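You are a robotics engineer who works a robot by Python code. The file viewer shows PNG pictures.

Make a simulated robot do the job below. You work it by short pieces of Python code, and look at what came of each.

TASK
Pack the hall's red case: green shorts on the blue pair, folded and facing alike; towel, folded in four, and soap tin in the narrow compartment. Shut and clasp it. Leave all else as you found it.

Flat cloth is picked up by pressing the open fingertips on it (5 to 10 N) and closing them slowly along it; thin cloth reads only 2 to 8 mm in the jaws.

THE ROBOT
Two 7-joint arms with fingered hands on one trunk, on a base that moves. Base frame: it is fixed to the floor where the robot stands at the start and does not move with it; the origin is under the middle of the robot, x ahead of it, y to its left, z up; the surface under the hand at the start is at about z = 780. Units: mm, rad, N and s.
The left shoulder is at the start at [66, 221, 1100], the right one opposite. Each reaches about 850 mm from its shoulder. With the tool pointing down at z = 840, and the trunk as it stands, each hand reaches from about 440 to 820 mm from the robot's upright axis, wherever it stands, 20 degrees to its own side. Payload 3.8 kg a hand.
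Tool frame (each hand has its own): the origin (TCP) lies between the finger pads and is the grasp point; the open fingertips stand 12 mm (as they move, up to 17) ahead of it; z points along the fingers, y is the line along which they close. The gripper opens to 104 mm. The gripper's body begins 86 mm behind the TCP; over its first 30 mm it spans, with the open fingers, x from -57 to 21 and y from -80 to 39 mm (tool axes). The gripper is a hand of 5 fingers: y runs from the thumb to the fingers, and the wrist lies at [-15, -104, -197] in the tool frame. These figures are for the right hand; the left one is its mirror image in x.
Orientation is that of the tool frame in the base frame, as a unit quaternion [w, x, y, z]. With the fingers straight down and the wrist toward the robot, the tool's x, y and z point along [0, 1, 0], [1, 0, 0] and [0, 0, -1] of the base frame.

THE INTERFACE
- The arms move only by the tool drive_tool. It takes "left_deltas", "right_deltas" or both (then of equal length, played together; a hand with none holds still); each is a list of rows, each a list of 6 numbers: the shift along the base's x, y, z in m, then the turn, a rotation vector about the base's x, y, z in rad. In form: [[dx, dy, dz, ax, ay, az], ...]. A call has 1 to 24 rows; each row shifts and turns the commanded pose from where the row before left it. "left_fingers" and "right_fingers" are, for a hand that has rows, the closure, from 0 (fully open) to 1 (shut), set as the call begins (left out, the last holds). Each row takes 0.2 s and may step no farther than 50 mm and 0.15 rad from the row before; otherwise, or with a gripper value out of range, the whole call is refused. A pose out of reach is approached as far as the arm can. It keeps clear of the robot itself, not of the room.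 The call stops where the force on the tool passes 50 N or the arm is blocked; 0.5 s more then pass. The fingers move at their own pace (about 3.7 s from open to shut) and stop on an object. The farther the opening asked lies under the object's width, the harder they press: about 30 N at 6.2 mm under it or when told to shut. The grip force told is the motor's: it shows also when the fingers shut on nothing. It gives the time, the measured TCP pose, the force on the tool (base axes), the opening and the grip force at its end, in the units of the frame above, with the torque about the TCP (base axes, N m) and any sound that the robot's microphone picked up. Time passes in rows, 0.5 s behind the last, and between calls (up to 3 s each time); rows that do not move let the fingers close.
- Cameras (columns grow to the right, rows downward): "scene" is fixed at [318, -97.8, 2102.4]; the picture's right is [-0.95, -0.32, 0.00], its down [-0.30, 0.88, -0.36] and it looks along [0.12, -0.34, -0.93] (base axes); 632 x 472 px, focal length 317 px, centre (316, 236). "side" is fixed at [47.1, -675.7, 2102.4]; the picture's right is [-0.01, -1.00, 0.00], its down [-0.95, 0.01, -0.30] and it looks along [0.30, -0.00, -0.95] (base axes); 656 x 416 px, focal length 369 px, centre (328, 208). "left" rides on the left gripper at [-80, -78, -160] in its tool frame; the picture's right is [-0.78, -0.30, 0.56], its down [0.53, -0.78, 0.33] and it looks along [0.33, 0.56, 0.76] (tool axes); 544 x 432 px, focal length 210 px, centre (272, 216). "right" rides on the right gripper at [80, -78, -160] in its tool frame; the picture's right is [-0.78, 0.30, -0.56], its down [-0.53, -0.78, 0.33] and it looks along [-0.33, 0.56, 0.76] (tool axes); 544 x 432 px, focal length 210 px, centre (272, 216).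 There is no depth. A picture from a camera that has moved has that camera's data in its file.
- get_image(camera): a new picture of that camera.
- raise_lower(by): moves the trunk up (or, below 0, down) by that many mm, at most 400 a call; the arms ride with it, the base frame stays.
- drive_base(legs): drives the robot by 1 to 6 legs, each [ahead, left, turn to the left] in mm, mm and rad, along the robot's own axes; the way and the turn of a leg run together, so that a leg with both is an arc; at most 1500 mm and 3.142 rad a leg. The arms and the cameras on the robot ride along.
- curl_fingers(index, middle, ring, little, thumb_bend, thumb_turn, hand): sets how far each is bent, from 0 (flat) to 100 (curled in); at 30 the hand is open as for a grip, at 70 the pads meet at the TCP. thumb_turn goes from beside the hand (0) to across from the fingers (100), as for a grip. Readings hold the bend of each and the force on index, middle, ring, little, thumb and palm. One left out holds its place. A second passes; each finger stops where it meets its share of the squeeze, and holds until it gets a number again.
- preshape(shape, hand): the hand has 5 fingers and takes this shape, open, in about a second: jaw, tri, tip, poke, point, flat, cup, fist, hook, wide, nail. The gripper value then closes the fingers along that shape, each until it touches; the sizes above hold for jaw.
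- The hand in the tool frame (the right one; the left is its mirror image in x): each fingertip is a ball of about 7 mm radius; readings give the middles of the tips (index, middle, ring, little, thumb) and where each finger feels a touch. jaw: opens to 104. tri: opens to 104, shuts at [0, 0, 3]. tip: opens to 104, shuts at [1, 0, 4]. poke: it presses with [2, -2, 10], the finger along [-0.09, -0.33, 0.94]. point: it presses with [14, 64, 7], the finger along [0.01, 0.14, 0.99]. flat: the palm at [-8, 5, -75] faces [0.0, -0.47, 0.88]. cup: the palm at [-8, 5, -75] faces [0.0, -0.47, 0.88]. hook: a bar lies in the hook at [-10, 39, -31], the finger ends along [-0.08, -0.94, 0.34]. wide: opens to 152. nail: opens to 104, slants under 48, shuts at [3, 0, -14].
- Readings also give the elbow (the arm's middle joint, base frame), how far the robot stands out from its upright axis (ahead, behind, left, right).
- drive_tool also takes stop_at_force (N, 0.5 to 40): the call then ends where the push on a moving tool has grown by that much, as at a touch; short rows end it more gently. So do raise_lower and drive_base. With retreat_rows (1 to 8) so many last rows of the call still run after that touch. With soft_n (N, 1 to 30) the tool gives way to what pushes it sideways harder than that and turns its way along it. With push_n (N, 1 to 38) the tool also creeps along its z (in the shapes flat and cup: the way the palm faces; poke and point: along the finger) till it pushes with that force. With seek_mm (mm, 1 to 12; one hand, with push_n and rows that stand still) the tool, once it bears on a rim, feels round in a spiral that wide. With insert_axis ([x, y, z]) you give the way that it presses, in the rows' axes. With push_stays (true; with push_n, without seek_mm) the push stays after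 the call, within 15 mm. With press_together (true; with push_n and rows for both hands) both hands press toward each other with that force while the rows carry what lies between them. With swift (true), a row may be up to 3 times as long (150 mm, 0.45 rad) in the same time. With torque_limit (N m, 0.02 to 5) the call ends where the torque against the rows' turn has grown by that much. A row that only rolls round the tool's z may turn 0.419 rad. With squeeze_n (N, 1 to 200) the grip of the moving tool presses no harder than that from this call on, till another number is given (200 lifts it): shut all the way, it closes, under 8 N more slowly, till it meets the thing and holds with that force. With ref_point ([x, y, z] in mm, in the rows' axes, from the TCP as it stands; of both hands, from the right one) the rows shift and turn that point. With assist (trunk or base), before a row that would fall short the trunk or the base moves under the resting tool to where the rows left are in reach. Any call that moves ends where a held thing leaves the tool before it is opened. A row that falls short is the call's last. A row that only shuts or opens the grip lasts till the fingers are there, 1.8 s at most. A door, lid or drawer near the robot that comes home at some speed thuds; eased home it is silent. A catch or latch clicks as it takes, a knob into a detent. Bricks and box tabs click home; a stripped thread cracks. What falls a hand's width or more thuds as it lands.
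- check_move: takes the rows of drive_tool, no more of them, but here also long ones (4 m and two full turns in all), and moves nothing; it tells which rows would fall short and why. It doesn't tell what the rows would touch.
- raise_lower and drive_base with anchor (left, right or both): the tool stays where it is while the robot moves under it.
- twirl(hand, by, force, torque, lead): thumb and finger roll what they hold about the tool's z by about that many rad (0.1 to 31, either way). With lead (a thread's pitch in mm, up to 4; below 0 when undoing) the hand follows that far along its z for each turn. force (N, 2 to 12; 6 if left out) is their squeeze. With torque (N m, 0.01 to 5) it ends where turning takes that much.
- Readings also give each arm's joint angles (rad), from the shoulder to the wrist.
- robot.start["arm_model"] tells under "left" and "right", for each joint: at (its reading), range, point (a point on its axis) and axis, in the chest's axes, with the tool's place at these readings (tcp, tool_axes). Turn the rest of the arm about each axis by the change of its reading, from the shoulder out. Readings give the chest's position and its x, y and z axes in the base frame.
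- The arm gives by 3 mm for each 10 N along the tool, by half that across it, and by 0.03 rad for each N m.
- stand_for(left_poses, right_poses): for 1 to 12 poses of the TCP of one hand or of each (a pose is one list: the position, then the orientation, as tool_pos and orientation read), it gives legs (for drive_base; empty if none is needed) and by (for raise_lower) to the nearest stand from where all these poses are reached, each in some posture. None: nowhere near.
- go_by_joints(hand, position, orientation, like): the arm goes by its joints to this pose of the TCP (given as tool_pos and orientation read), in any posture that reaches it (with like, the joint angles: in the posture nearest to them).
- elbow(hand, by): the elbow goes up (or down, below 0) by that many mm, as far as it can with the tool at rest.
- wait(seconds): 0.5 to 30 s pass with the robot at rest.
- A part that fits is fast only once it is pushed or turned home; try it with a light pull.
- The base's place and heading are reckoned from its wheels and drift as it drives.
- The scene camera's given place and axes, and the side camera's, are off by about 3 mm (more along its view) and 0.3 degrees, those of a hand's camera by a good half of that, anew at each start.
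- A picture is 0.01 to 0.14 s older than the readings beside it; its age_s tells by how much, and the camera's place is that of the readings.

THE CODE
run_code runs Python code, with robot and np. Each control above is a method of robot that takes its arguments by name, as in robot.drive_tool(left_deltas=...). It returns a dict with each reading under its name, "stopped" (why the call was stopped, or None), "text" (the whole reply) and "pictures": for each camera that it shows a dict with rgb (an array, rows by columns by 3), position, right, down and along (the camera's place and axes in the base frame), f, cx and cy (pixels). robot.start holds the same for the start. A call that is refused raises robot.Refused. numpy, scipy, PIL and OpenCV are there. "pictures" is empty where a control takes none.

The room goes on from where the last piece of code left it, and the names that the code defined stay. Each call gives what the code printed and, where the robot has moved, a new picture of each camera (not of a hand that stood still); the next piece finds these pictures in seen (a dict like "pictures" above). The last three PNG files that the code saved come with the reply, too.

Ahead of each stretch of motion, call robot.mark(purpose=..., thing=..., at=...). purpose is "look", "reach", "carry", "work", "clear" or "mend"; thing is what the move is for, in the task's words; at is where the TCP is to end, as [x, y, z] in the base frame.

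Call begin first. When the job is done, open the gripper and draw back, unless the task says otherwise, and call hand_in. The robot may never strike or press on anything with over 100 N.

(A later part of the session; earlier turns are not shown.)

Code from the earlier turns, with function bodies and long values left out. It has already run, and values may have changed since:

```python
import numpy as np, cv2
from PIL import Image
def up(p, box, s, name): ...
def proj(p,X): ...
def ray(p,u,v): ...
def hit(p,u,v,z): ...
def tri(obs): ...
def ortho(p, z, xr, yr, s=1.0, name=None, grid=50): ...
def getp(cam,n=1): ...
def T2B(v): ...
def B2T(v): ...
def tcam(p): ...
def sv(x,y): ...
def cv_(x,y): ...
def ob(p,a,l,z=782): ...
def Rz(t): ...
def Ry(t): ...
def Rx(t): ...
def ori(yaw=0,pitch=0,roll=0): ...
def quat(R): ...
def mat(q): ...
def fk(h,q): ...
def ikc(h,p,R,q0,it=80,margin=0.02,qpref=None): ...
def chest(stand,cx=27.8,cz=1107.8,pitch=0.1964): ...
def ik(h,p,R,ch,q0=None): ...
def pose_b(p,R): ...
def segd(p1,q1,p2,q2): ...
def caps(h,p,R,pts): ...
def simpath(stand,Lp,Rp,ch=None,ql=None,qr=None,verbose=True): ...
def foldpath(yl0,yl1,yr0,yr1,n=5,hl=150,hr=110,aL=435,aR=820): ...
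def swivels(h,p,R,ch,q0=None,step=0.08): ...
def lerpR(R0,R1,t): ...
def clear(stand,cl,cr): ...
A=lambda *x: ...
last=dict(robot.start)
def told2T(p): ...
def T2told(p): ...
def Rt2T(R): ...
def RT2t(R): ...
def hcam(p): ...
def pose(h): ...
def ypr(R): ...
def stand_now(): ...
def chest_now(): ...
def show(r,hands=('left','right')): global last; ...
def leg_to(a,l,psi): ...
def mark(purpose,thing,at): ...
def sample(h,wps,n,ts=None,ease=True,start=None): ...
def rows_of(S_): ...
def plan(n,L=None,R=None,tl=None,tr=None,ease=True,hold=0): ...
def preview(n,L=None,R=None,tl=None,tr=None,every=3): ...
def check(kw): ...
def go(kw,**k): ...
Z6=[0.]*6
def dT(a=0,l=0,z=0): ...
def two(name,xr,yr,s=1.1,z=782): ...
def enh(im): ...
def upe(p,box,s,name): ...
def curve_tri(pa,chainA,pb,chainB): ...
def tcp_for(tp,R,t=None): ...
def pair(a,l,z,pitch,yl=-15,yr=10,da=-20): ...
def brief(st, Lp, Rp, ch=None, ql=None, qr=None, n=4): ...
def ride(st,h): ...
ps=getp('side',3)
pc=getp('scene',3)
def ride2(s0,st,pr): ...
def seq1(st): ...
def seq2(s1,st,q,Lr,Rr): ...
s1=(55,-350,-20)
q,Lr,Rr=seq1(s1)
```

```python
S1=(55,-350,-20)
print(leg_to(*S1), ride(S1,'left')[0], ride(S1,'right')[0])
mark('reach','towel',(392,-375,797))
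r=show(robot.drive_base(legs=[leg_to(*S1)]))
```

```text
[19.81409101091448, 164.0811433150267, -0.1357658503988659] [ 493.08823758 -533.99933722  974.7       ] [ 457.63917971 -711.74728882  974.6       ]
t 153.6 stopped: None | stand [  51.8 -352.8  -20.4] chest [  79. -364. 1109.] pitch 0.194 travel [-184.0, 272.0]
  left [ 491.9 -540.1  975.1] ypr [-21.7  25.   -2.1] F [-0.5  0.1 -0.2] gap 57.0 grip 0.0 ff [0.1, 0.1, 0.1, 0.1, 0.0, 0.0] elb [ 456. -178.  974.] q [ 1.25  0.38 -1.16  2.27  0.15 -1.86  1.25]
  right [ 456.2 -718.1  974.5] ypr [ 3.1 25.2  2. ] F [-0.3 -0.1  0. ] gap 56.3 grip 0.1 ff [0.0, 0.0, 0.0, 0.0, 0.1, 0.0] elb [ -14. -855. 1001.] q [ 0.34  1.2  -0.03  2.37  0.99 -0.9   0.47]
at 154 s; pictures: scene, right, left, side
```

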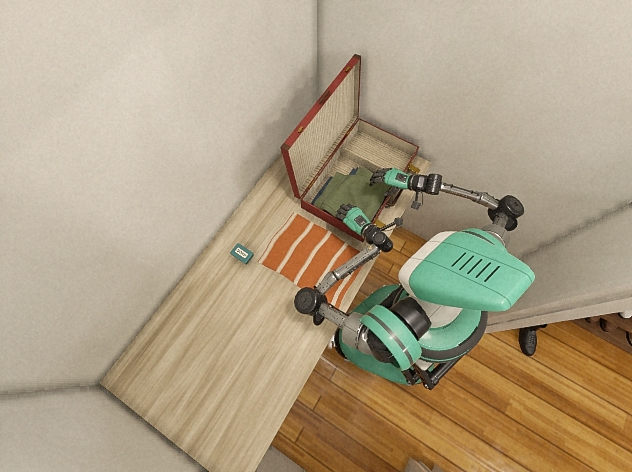

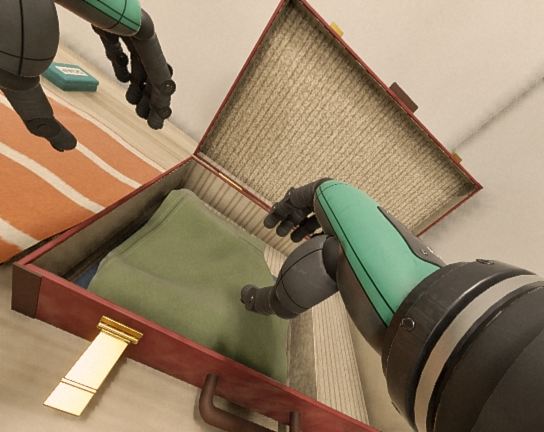

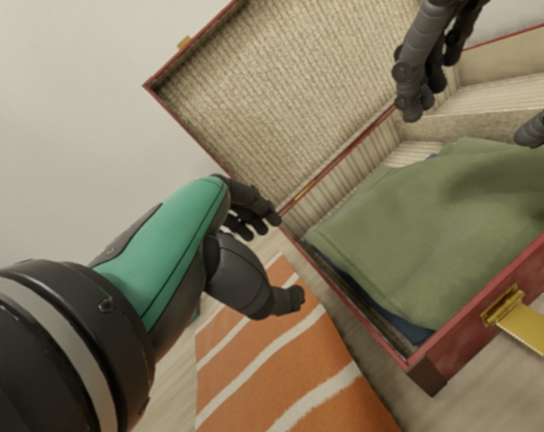

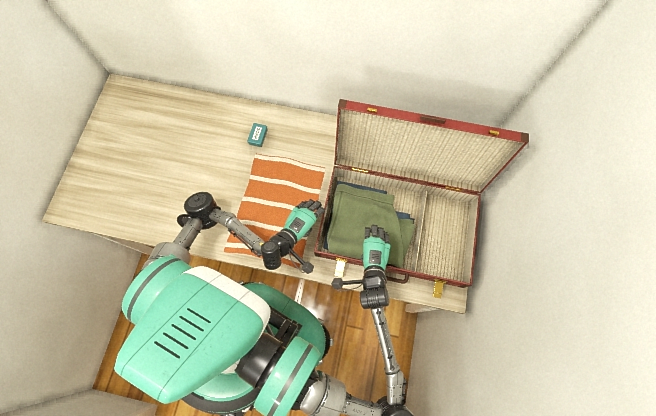

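```python
pl=hcam(getp('left',2)); pr=hcam(getp('right',2))
a=ortho(pl,783,(320,900),(-640,-160),1.2,None,50); b=ortho(pr,783,(320,900),(-640,-160),1.2,None,50); c=ortho(tcam(getp('side',3)),783,(320,900),(-640,-160),1.2,None,50)
Image.fromarray(np.hstack([a,b,c])).save('o.png')
Lw=[(A(620,-440,950),ori(-55,12,0)),(A(712,-375,845),ori(-90,0,0))]
Rw=[(A(420,-520,955),ori(45,12,0)),(A(392,-375,845),ori(90,0,0))]
preview(16,Lw,Rw,tl=[0.45,1],tr=[0.55,1],every=2)
```

```text
[ 520. -518.  974.] [ 451. -686.  974.] err 0 0 elb [ 455. -130.  978.] [  -1. -858. 1002.] {'arms': (84, 'cam', 'cam'), 'wallL': (541, 'elbow'), 'wallR': (178, 'elbow'), 'table': (126, 'elbow'), 'torso': (132, 'wrist')} 
     [ 1.22  0.54 -1.05  2.29  0.32 -1.67  1.13] [ 0.46  1.19 -0.14  2.39  1.06 -0.94  0.42]
[ 557. -489.  969.] [ 443. -642.  971.] err 0 0 elb [446. -75. 989.] [  24. -857.  994.] {'arms': (127, 'fing', 'fing'), 'wallL': (486, 'elbow'), 'wallR': (179, 'elbow'), 'table': (137, 'elbow'), 'torso': (190, 'wrist')} 
     [ 1.18  0.73 -0.92  2.25  0.57 -1.42  0.92] [ 0.63  1.13 -0.29  2.4   1.14 -1.02  0.33]
[ 596. -458.  959.] [ 433. -591.  966.] err 0 0 elb [ 435.  -37. 1004.] [  62. -850.  979.] {'arms': (135, 'cam', 'fing'), 'wallL': (448, 'elbow'), 'wallR': (186, 'elbow'), 'table': (127, 'elbow'), 'torso': (165, 'cam')} 
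     [ 1.17  0.87 -0.85  2.12  0.88 -1.2   0.6 ] [ 0.78  1.01 -0.45  2.4   1.21 -1.13  0.22]
[ 631. -432.  945.] [ 423. -537.  958.] err 0 0 elb [ 432.  -26. 1014.] [ 108. -835.  965.] {'arms': (129, 'cam', 'fing'), 'wallL': (437, 'elbow'), 'wallR': (201, 'elbow'), 'table': (113, 'elbow'), 'torso': (144, 'cam')} 
     [ 1.19  0.92 -0.84  1.94  1.18 -1.1   0.2 ] [ 0.91  0.86 -0.6   2.37  1.26 -1.23  0.11]
[ 661. -410.  923.] [ 413. -485.  942.] err 0 0 elb [ 436.  -33. 1014.] [ 152. -813.  955.] {'arms': (133, 'cam', 'fing'), 'wallL': (444, 'elbow'), 'wallR': (223, 'elbow'), 'table': (103, 'elbow'), 'torso': (128, 'cam')} 
     [ 1.22  0.89 -0.85  1.72  1.41 -1.12 -0.2 ] [ 1.    0.71 -0.74  2.3   1.31 -1.31 -0.02]
[ 685. -393.  895.] [ 404. -439.  910.] err 0 0 elb [ 444.  -50. 1011.] [ 185. -785.  945.] {'arms': (152, 'cam', 'fing'), 'wallL': (461, 'elbow'), 'wallR': (251, 'elbow'), 'table': (93, 'elbow'), 'torso': (119, 'cam')} 
     [ 1.24  0.83 -0.87  1.51  1.54 -1.19 -0.52] [ 1.05  0.56 -0.89  2.21  1.32 -1.35 -0.2 ]
[ 702. -381.  867.] [ 397. -401.  873.] err 0 0 elb [ 452.  -69. 1008.] [ 210. -756.  936.] {'arms': (175, 'cam', 'hand'), 'wallL': (480, 'elbow'), 'wallR': (280, 'elbow'), 'table': (84, 'elbow'), 'torso': (116, 'cam')} 
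     [ 1.26  0.76 -0.89  1.32  1.59 -1.27 -0.76] [ 1.07  0.44 -1.03  2.09  1.33 -1.37 -0.37]
[ 712. -375.  845.] [ 392. -375.  845.] err 0 0 elb [ 457.  -86. 1006.] [ 227. -732.  932.] {'arms': (181, 'elbow', 'fing'), 'wallL': (497, 'elbow'), 'wallR': (304, 'elbow'), 'table': (80, 'elbow'), 'torso': (117, 'cam')} 
     [ 1.28  0.7  -0.91  1.19  1.61 -1.31 -0.92] [ 1.08  0.34 -1.12  1.99  1.34 -1.39 -0.5 ]
at 154 s; pictures: o.png
```

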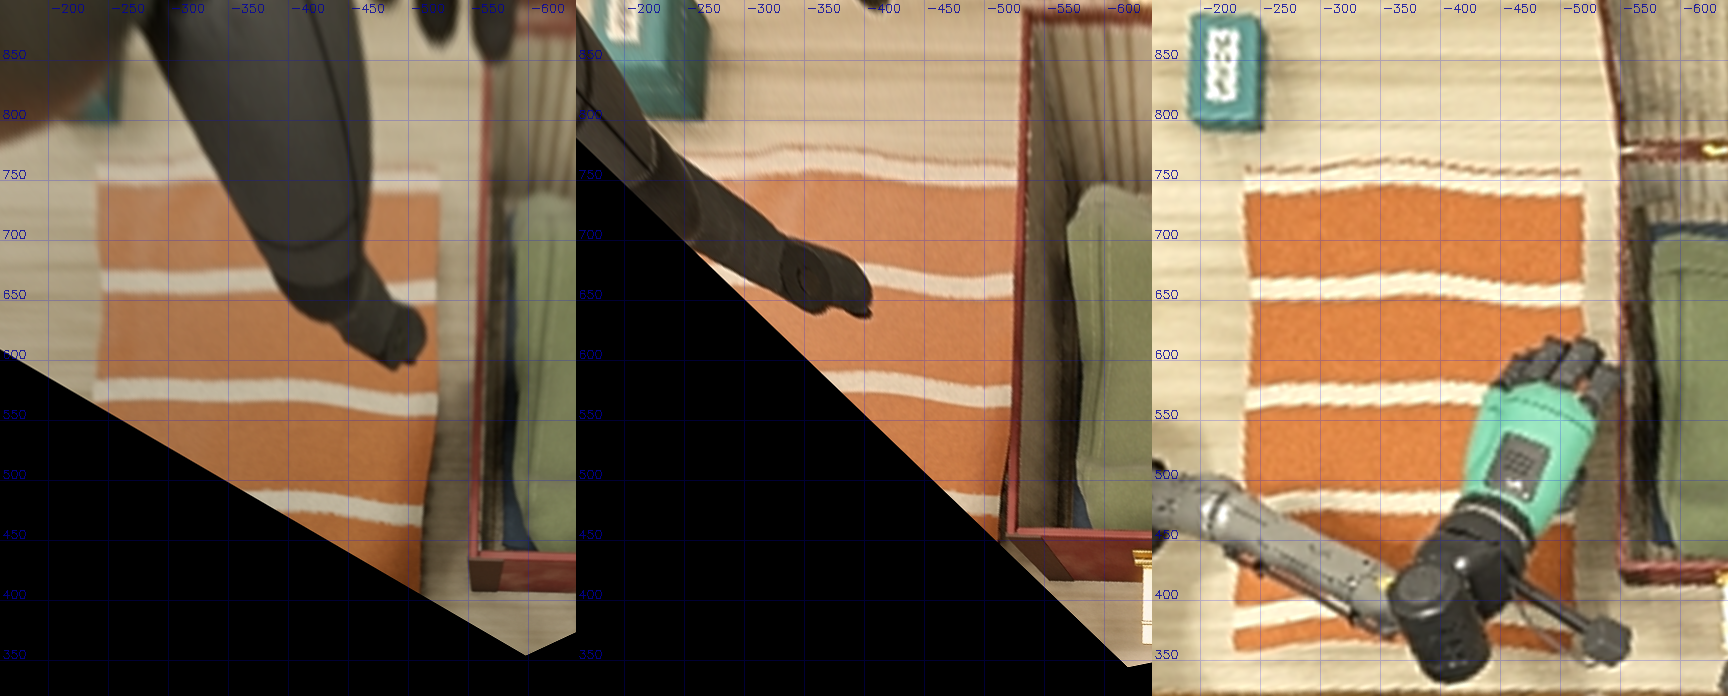

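```python
Lw=[(A(620,-440,950),ori(-55,12,0)),(A(712,-382,830),ori(-90,0,0))]
Rw=[(A(420,-520,955),ori(45,12,0)),(A(392,-376,830),ori(90,0,0))]
kw=plan(16,Lw,Rw,tl=[0.45,1],tr=[0.52,1]); check(kw)
mark('reach','towel',(392,-376,797))
r=go(kw,left_fingers=0.36,right_fingers=0.36)
pl=hcam(getp('left',2)); pr=hcam(getp('right',2))
a=ortho(pl,783,(320,900),(-640,-160),1.2,None,50); b=ortho(pr,783,(320,900),(-640,-160),1.2,None,50); c=ortho(tcam(getp('side',3)),783,(320,900),(-640,-160),1.2,None,50)
Image.fromarray(np.hstack([a,b,c])).save('o.png')
print(last['left_fingertips'],last['right_fingertips'])
```

```text
check: every row is in reach
left fingertips at the last pose, as now bent (base frame): [[587.0, -563.0, 826.0], [604.0, -566.0, 826.0], [619.0, -570.0, 830.0], [635.0, -576.0, 842.0], [609.0, -493.0, 827.0]]
right fingertips at the last pose, as now bent (base frame): [[292.0, -417.0, 826.0], [309.0, -420.0, 826.0], [325.0, -423.0, 830.0], [341.0, -425.0, 843.0], [283.0, -489.0, 827.0]]
t 157.3 stopped: None | stand [  51.8 -352.9  -20.4] chest [  80. -364. 1109.] pitch 0.195 travel [-184.0, 272.0]
  left [ 712.  -381.6  830.1] ypr [-90.    0.   -0.2] F [-0.3 -0.1 -0.1] gap 65.3 grip 0.1 ff [0.1, 0.0, 0.1, 0.0, 0.0, 0.1] elb [455. -95. 995.] q [ 1.23  0.66 -0.86  1.17  1.56 -1.32 -0.93]
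  right [ 392.3 -375.4  830.5] ypr [89.9  0.1  0. ] F [-0.2 -0.   0. ] gap 64.4 grip 0.0 ff [0.0, 0.0, 0.0, 0.0, 0.0, 0.0] elb [ 221. -731.  923.] q [ 1.04  0.34 -1.12  1.98  1.31 -1.39 -0.53]
  + left joints allow a turn about the tool's z of [0.698, -3.316]
  + right joints allow a turn about the tool's z of [1.745, -2.793]
[[-6.0, 40.2, 3.1], [10.6, 39.4, 4.0], [27.2, 41.0, 0.4], [42.4, 42.9, -12.1], [0.4, -41.5, 3.0]] [[6.0, 39.9, 3.5], [-10.5, 39.7, 3.1], [-26.5, 41.0, 0.4], [-42.1, 42.8, -12.5], [-0.3, -41.4, 3.5]]
at 157 s; pictures: scene, right, left, side, o.png
```

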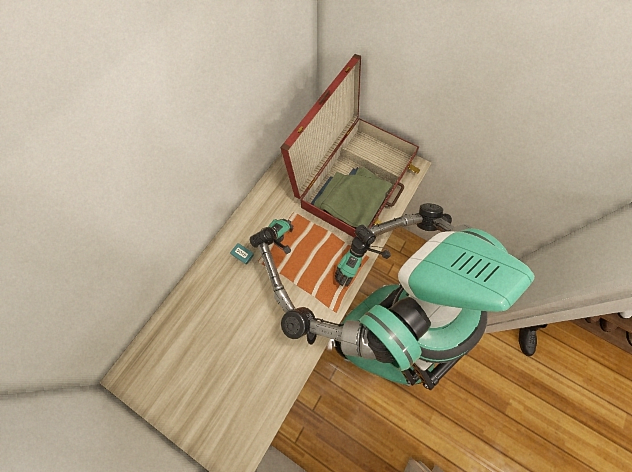

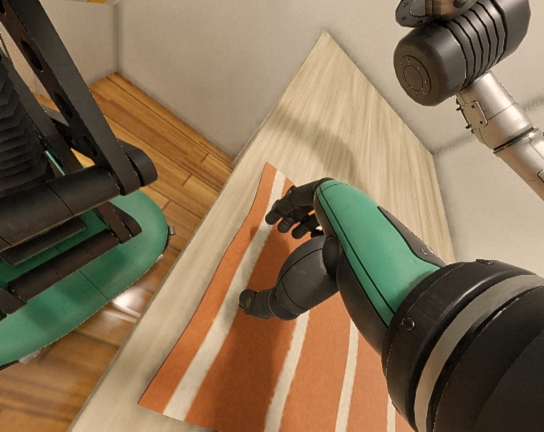

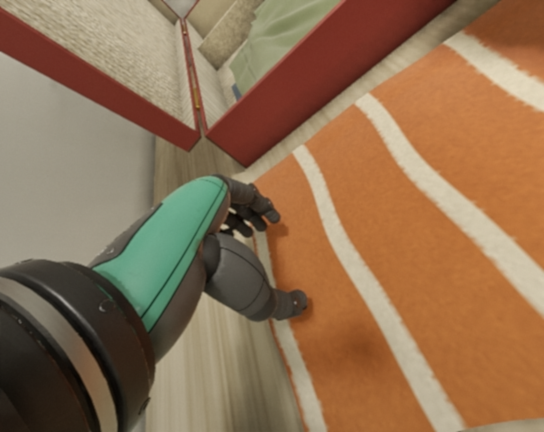

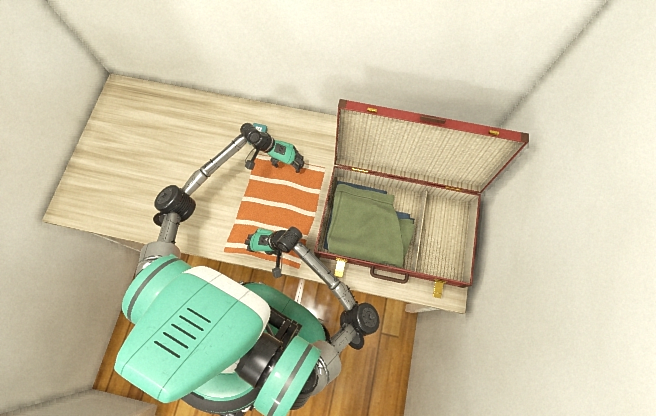

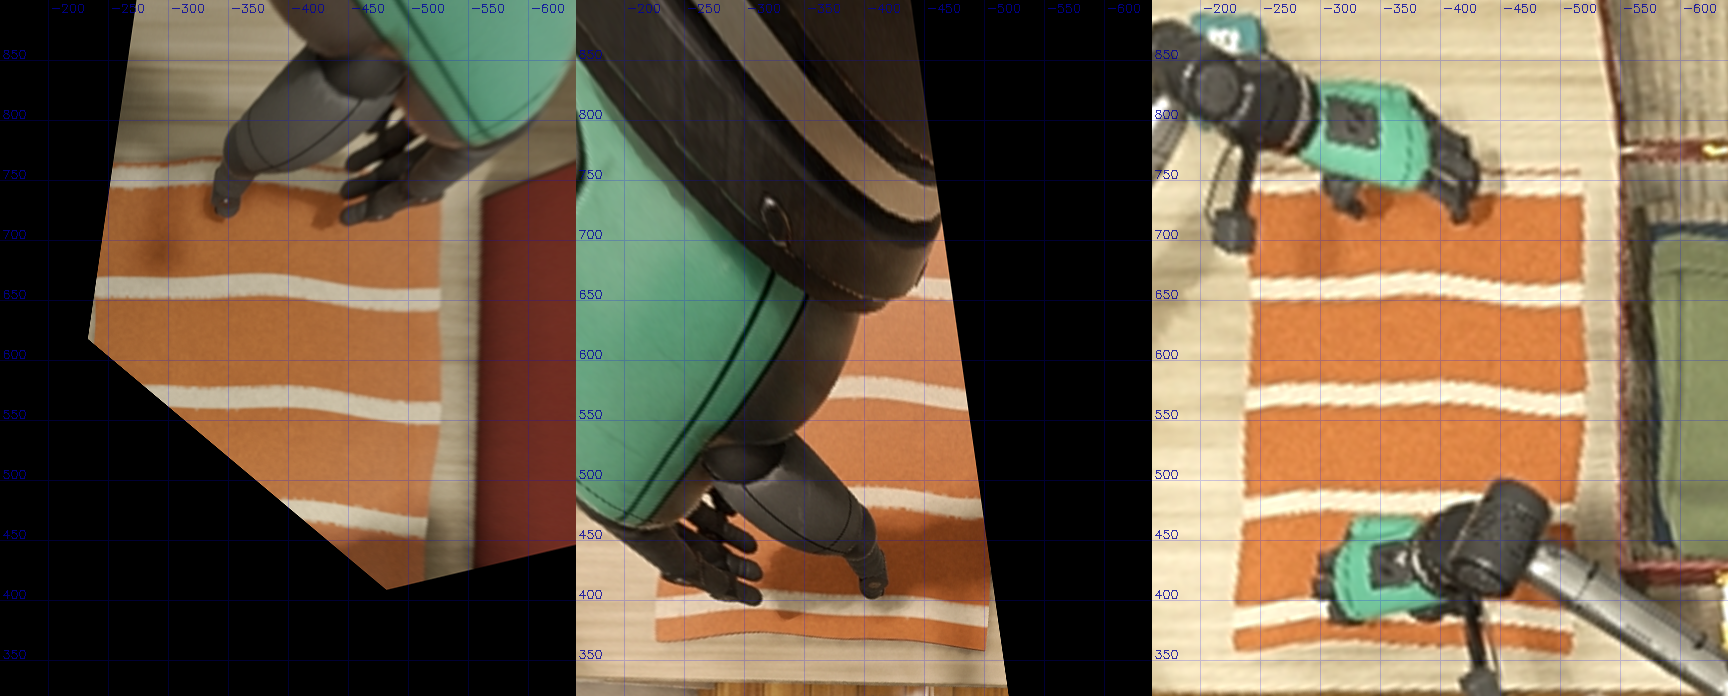

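```python
Lr=[dT(0,-1,-9),dT(0,0,-8),dT(0,0,-5)]+[Z6]*6
Rr=[dT(5,7,-9),dT(3,3.5,-8),dT(0,0,-5)]+[Z6]*6
r=go(dict(left_deltas=Lr,right_deltas=Rr),push_n=8)
```

```text
t 159.7 stopped: None | stand [  51.8 -352.8  -20.4] chest [  78. -363. 1109.] pitch 0.193 travel [-184.0, 272.0]
  left [ 712.3 -382.5  798.2] ypr [-89.8   0.3   0.3] F [1.  1.5 9.6] gap 69.4 grip 1.1 ff [0.0, 0.0, 0.0, 0.0, 0.1, 0.0] elb [451. -98. 982.] q [ 1.18  0.64 -0.86  1.13  1.54 -1.26 -0.98]
  right [ 399.2 -364.1  792.6] ypr [89.9 -0.2 -0.3] F [-0.5 -0.   9.6] gap 67.8 grip 0.1 ff [0.1, 0.1, 0.1, 0.0, 0.1, 0.0] elb [ 217. -720.  912.] q [ 1.    0.32 -1.17  1.91  1.25 -1.32 -0.58]
  + left_mean force [0.63, 0.39, 7.13]
  + right_mean force [-0.26, 0.11, 6.06]
  + left joints allow a turn about the tool's z of [0.524, -3.316]
  + right joints allow a turn about the tool's z of [2.094, -2.793]
at 160 s; pictures: scene, right, left, side
```

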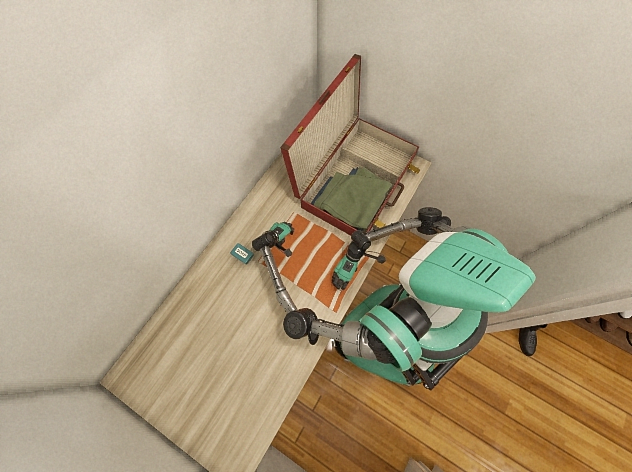

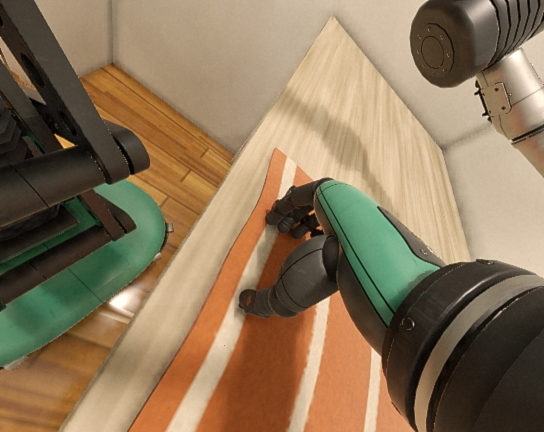

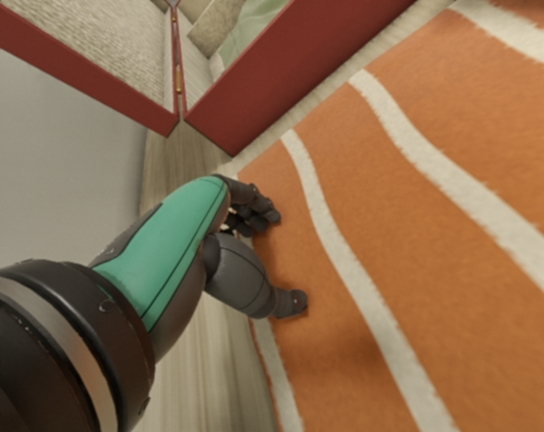

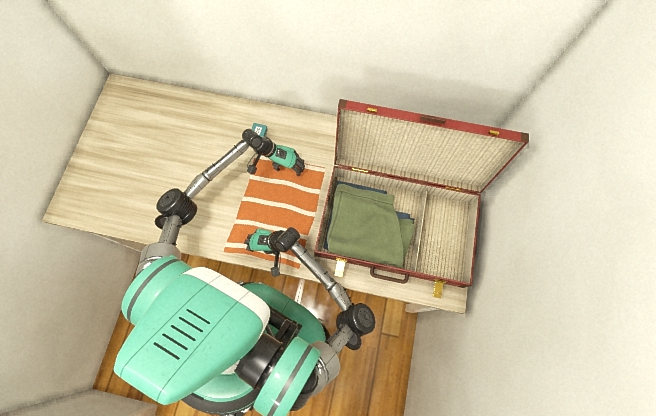

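```python
r=go(dict(left_deltas=[Z6]*4,right_deltas=[Z6]*4),push_n=9,left_fingers=1,right_fingers=1,squeeze_n=16)
print(last['left_fingertips'],last['right_fingertips'])
pl=hcam(getp('left',2)); pr=hcam(getp('right',2))
a=np.array(Image.fromarray(pl['rgb'][120:380,150:410]).resize((780,780),Image.LANCZOS)); b=np.array(Image.fromarray(pr['rgb'][120:380,150:410]).resize((780,780),Image.LANCZOS))
Image.fromarray(np.hstack([a,b])).save('h.png')
two('two.png',(300,900),(-640,-160),1.4,783)
```

```text
t 163.7 stopped: None | stand [  51.8 -352.9  -20.4] chest [  78. -364. 1109.] pitch 0.193 travel [-184.0, 272.0]
  left [ 711.7 -384.9  797.7] ypr [-89.9   0.4   0.2] F [ 0.3 -2.2  8.6] gap 9.5 grip 15.8 ff [0.0, 0.0, 0.1, 0.0, 0.0, 0.0] elb [451. -99. 982.] q [ 1.18  0.64 -0.85  1.13  1.54 -1.26 -0.98]
  right [ 399.1 -364.9  792.3] ypr [89.9  0.1 -0.2] F [-1.7 -0.8  8.4] gap 0.0 grip 15.4 ff [0.0, 0.1, 0.1, 0.0, 0.0, 0.1] elb [ 216. -720.  911.] q [ 1.    0.32 -1.17  1.91  1.25 -1.32 -0.59]
  + left_mean force [0.13, -1.97, 8.98]
  + right_mean force [-0.69, -1.15, 8.31]
  + left joints allow a turn about the tool's z of [0.524, -3.316]
  + right joints allow a turn about the tool's z of [2.094, -2.793]
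[[-6.5, 11.9, 4.2], [11.1, 9.7, 2.3], [27.1, 5.8, -0.1], [43.5, 6.8, -12.2], [-2.2, -6.3, 0.4]] [[2.6, 1.9, 3.7], [-11.3, 0.4, 3.2], [-27.0, 0.2, 0.2], [-42.1, 1.4, -12.4], [-1.9, -13.6, 3.0]]
at 164 s; pictures: scene, right, left, side, h.png, two.png
```

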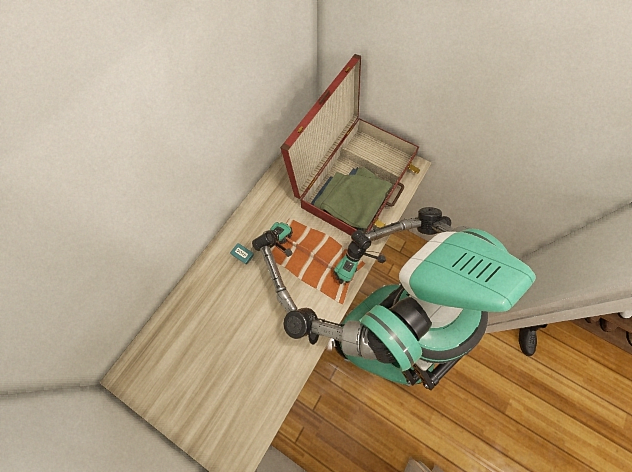

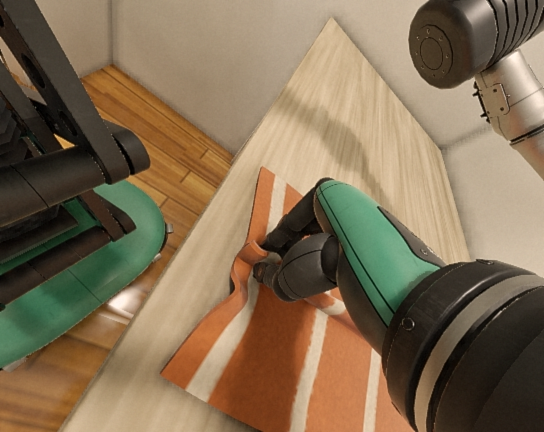

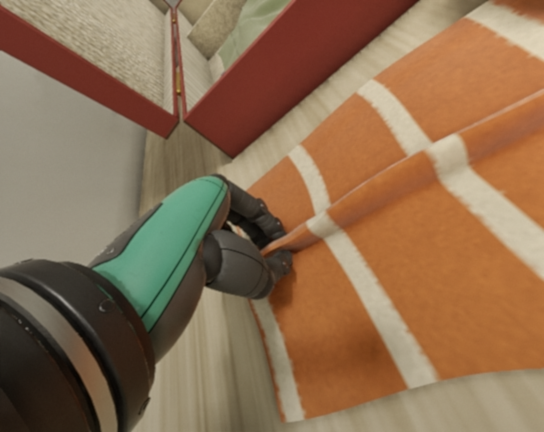

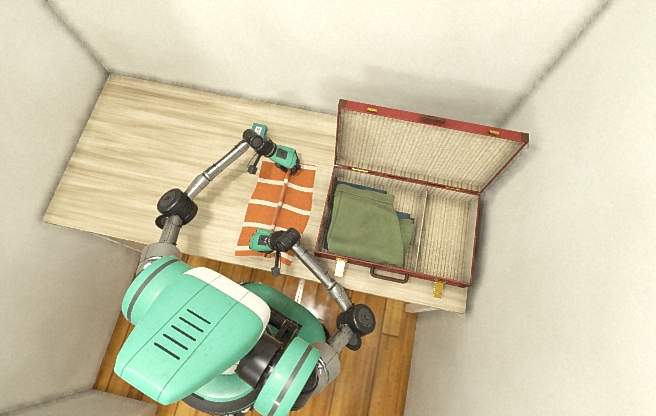

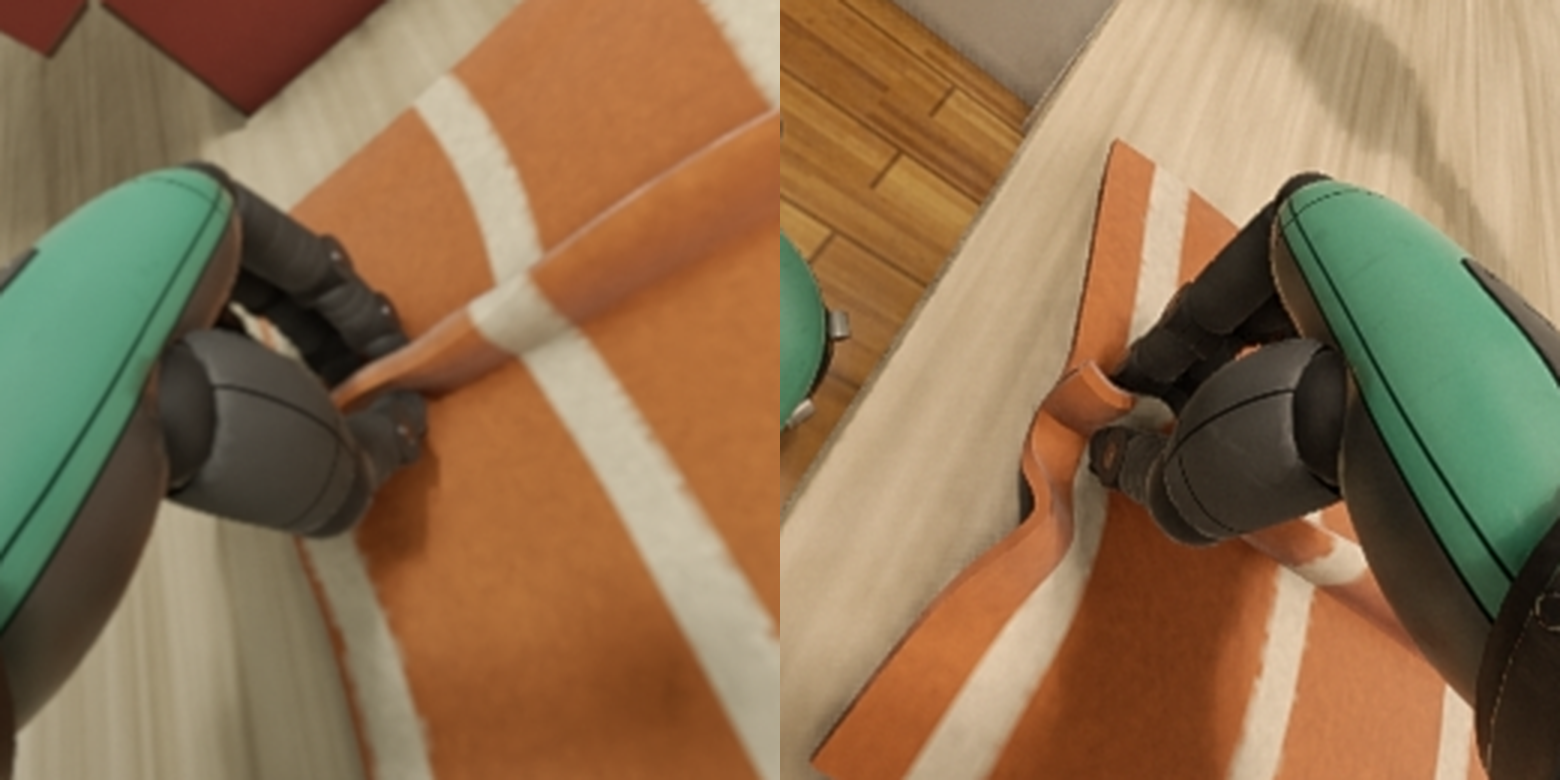

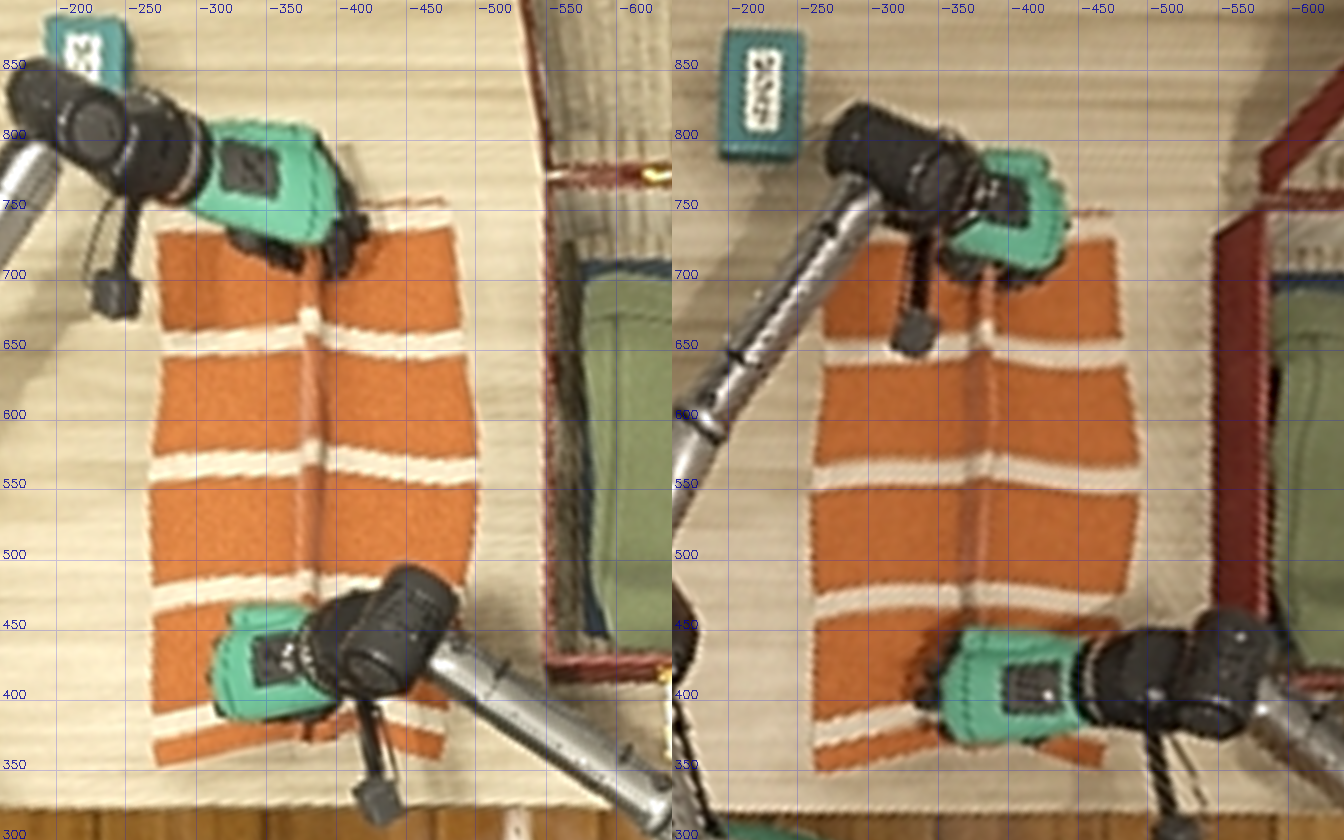

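```python
Lw=[(A(712,-388,850),ori(-90,3,0)),(A(712,-412,936),ori(-90,15,0))]
Rw=[(A(399,-369,845),ori(90,-2,0)),(A(399,-398,931),ori(90,-12,0))]
kw=plan(10,Lw,Rw,tl=[0.42,1],tr=[0.42,1]); check(kw)
mark('work','towel',(399,-290,822))
r=go(kw)
print(last['left_fingertips'],last['right_fingertips'])
ps=getp('side',3); pc=getp('scene',3)
a=np.array(Image.fromarray(ps['rgb'][110:300,200:360]).resize((800,950),Image.LANCZOS)); b=np.array(Image.fromarray(pc['rgb'][170:360,230:390]).resize((800,950),Image.LANCZOS))
Image.fromarray(np.hstack([a,b])).save('h.png')
```

```text
check: every row is in reach
left fingertips at the last pose, as now bent (base frame): [[586.0, -567.0, 928.0], [603.0, -569.0, 929.0], [620.0, -568.0, 931.0], [636.0, -570.0, 942.0], [594.0, -550.0, 928.0]]
right fingertips at the last pose, as now bent (base frame): [[292.0, -475.0, 922.0], [304.0, -478.0, 923.0], [320.0, -482.0, 926.0], [335.0, -481.0, 937.0], [292.0, -491.0, 926.0]]
t 166.4 stopped: None | stand [  51.8 -352.9  -20.4] chest [  79. -364. 1110.] pitch 0.194 travel [-184.0, 272.0]
  left [ 712.5 -409.4  929.7] ypr [-90.4  14.5  -0.2] F [-0.6  0.1 -0.5] gap 9.4 grip 15.7 ff [0.1, 0.0, 0.0, 0.0, 0.1, 0.0] elb [ 460.  -92. 1007.] q [ 1.27  0.67 -0.71  1.21  1.71 -1.33 -0.91]
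  right [ 400.  -397.2  926.5] ypr [ 90.1 -11.9   0.4] F [ 0.2 -0.1 -0.2] gap 0.0 grip 15.6 ff [0.1, 0.1, 0.1, 0.1, 0.0, 0.0] elb [ 276. -713.  986.] q [ 1.31  0.22 -1.05  1.94  1.43 -1.69 -0.35]
  + left joints allow a turn about the tool's z of [0.698, -3.491]
  + right joints allow a turn about the tool's z of [3.316, -2.618]
[[-6.5, 11.9, 4.2], [11.1, 9.7, 2.3], [27.1, 5.8, -0.1], [43.5, 6.8, -12.2], [-1.9, -5.1, 0.4]] [[2.2, 1.9, 2.8], [-11.3, 0.4, 3.2], [-27.0, 0.2, 0.2], [-42.1, 1.4, -12.4], [-1.9, -13.6, 3.0]]
at 167 s; pictures: scene, right, left, side, h.png
```

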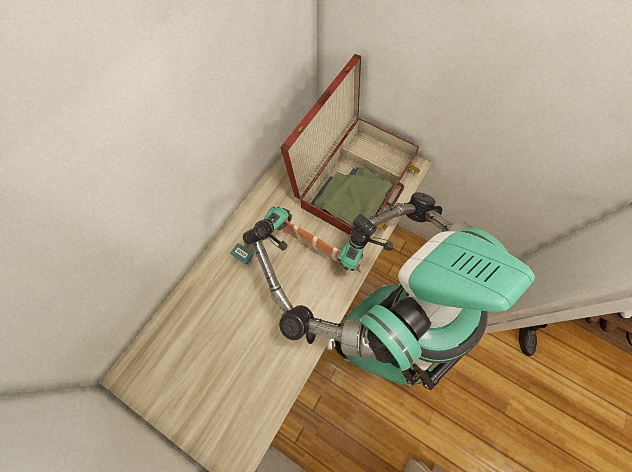

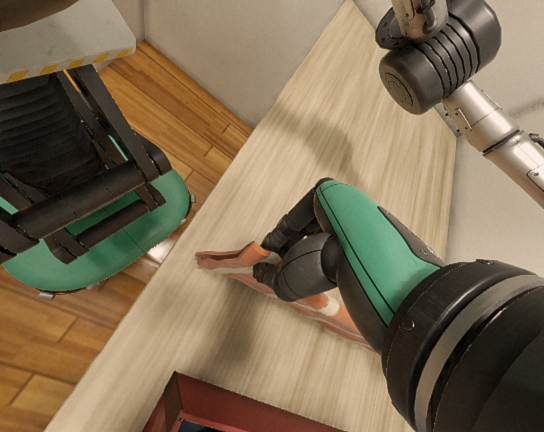

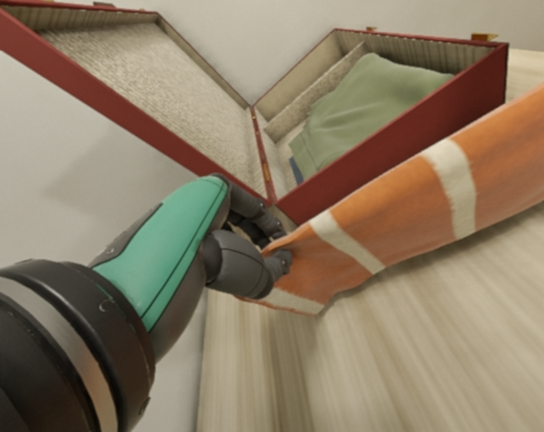

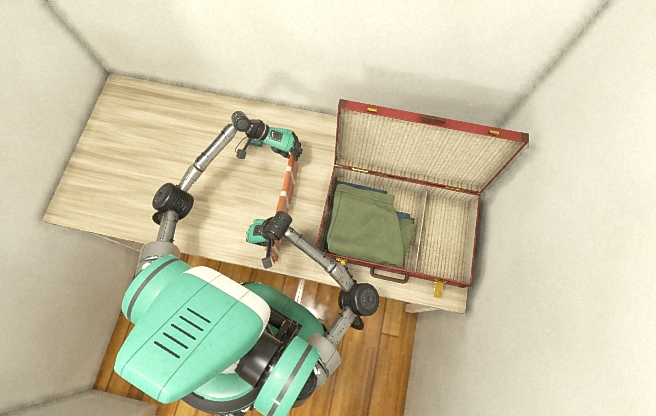

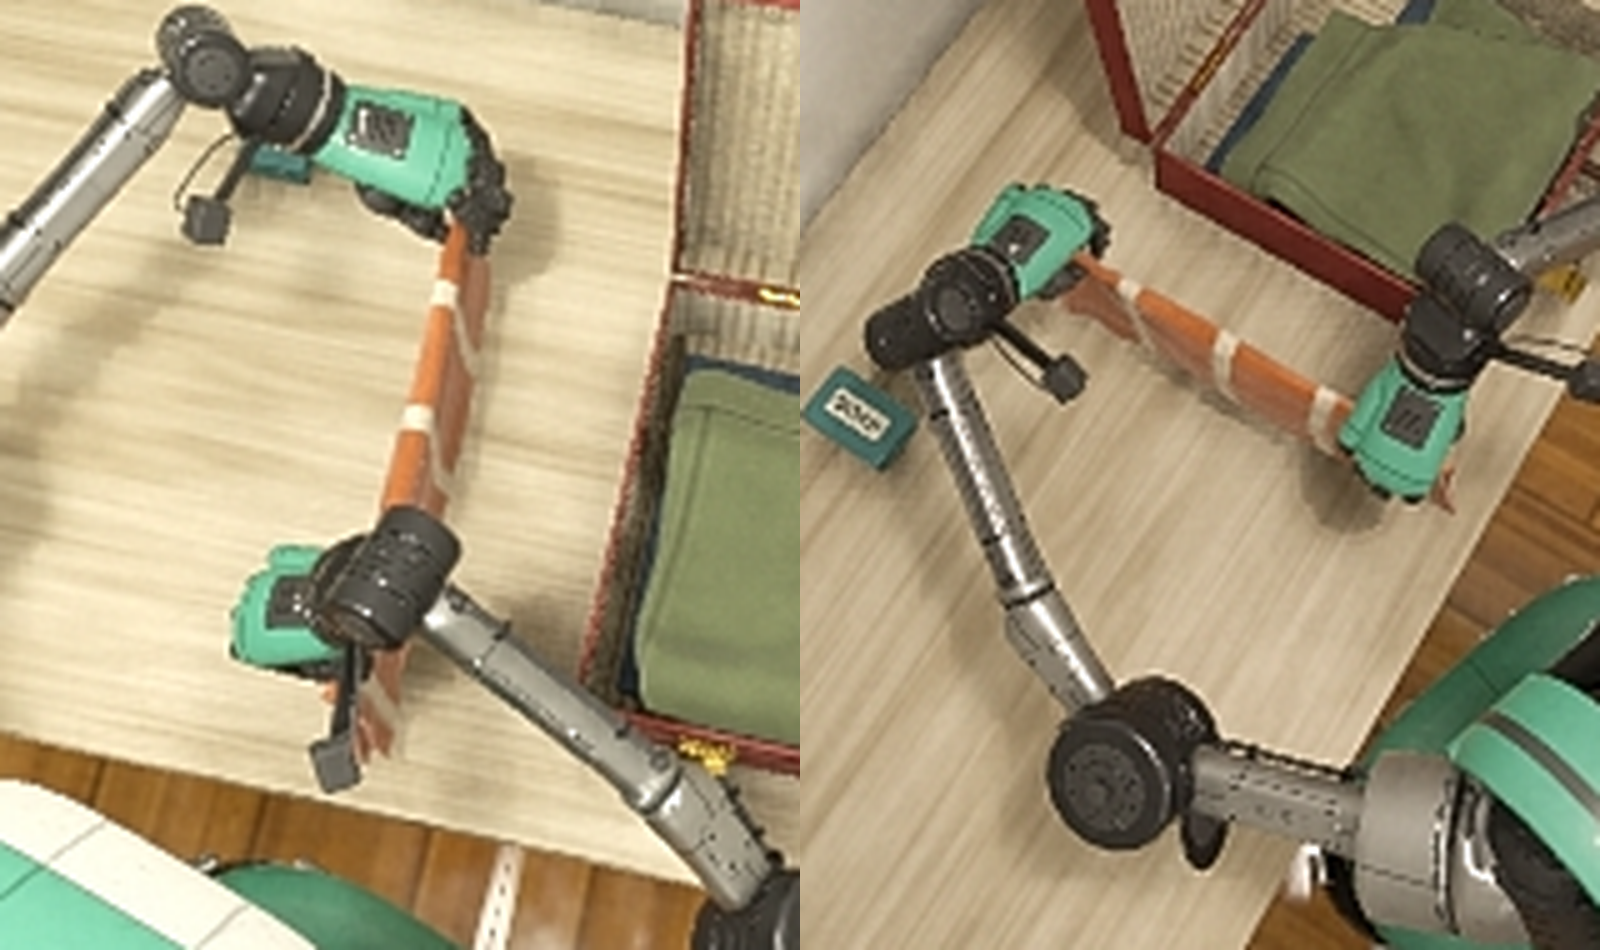

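```python
Lw=[(A(712,-378,897),ori(-90,22,0)),(A(712,-322,850),ori(-90,31,0)),(A(712,-272,820),ori(-90,36,0))]
Rw=[(A(400,-368,893),ori(90,-18,0)),(A(400,-313,845),ori(90,-25,0)),(A(400,-263,815),ori(90,-30,0))]
preview(12,Lw,Rw,every=4)
kw=plan(12,Lw,Rw,tl=[0.27,0.66,1],tr=[0.27,0.66,1]); r=check(kw)
if 'every row is in reach' in r['text']:
    r=go(kw)
    two('two.png',(300,900),(-560,-120),1.5,785)
```

```text
[ 712. -373.  892.] [ 400. -363.  888.] err 0 0 elb [434. -59. 978.] [ 292. -678.  987.] {'arms': (159, 'elbow', 'fing'), 'wallL': (470, 'elbow'), 'wallR': (358, 'elbow'), 'table': (126, 'elbow'), 'torso': (108, 'cam')} 
     [ 1.07  0.76 -0.59  1.24  1.86 -1.25 -1.1 ] [ 1.32  0.09 -1.2   1.86  1.31 -1.68 -0.3 ]
[ 712. -317.  847.] [ 400. -308.  841.] err 0 0 elb [410. -37. 955.] [ 307. -618.  987.] {'arms': (118, 'upper', 'cam'), 'wallL': (448, 'elbow'), 'wallR': (418, 'elbow'), 'table': (103, 'elbow'), 'torso': (110, 'cam')} 
     [ 0.89  0.8  -0.47  1.14  2.05 -1.28 -1.37] [ 1.33 -0.11 -1.36  1.66  1.2  -1.65 -0.25]
[ 712. -272.  820.] [ 400. -263.  815.] err 0 0 elb [401. -31. 949.] [ 310. -564.  991.] {'arms': (75, 'upper', 'cam'), 'wallL': (442, 'elbow'), 'wallR': (472, 'elbow'), 'table': (92, 'wrist'), 'torso': (121, 'elbow')} 
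     [ 0.83  0.8  -0.41  1.    2.15 -1.38 -1.55] [ 1.33 -0.3  -1.45  1.45  1.15 -1.63 -0.24]
check: every row is in reach
left fingertips at the last pose, as now bent (base frame): [[616.0, -433.0, 823.0], [633.0, -434.0, 823.0], [650.0, -433.0, 823.0], [666.0, -430.0, 833.0], [623.0, -418.0, 817.0]]
right fingertips at the last pose, as now bent (base frame): [[321.0, -345.0, 811.0], [333.0, -348.0, 811.0], [349.0, -351.0, 815.0], [365.0, -347.0, 824.0], [322.0, -359.0, 819.0]]
t 170.7 stopped: None | stand [  51.8 -352.9  -20.4] chest [  79. -363. 1109.] pitch 0.195 travel [-184.0, 272.0]
  left [ 711.9 -272.   819.8] ypr [-89.7  35.8  -0.2] F [-0.5 -0.  -0.6] gap 9.4 grip 15.9 ff [0.1, 0.1, 0.0, 0.0, 0.0, 0.1] elb [400. -34. 945.] q [ 0.82  0.79 -0.36  1.    2.11 -1.39 -1.53]
  right [ 399.9 -264.   814.4] ypr [ 89.8 -30.1  -0.4] F [ 0.2 -0.2 -0.1] gap 0.0 grip 16.0 ff [0.0, 0.1, 0.0, 0.1, 0.0, 0.1] elb [ 322. -571. 1025.] q [ 1.48 -0.29 -1.55  1.46  1.3  -1.52 -0.2 ]
  + left joints allow a turn about the tool's z of [0.698, -1.047]
  + right joints allow a turn about the tool's z of [1.222, -0.349]
at 171 s; pictures: scene, right, left, side, two.png
```

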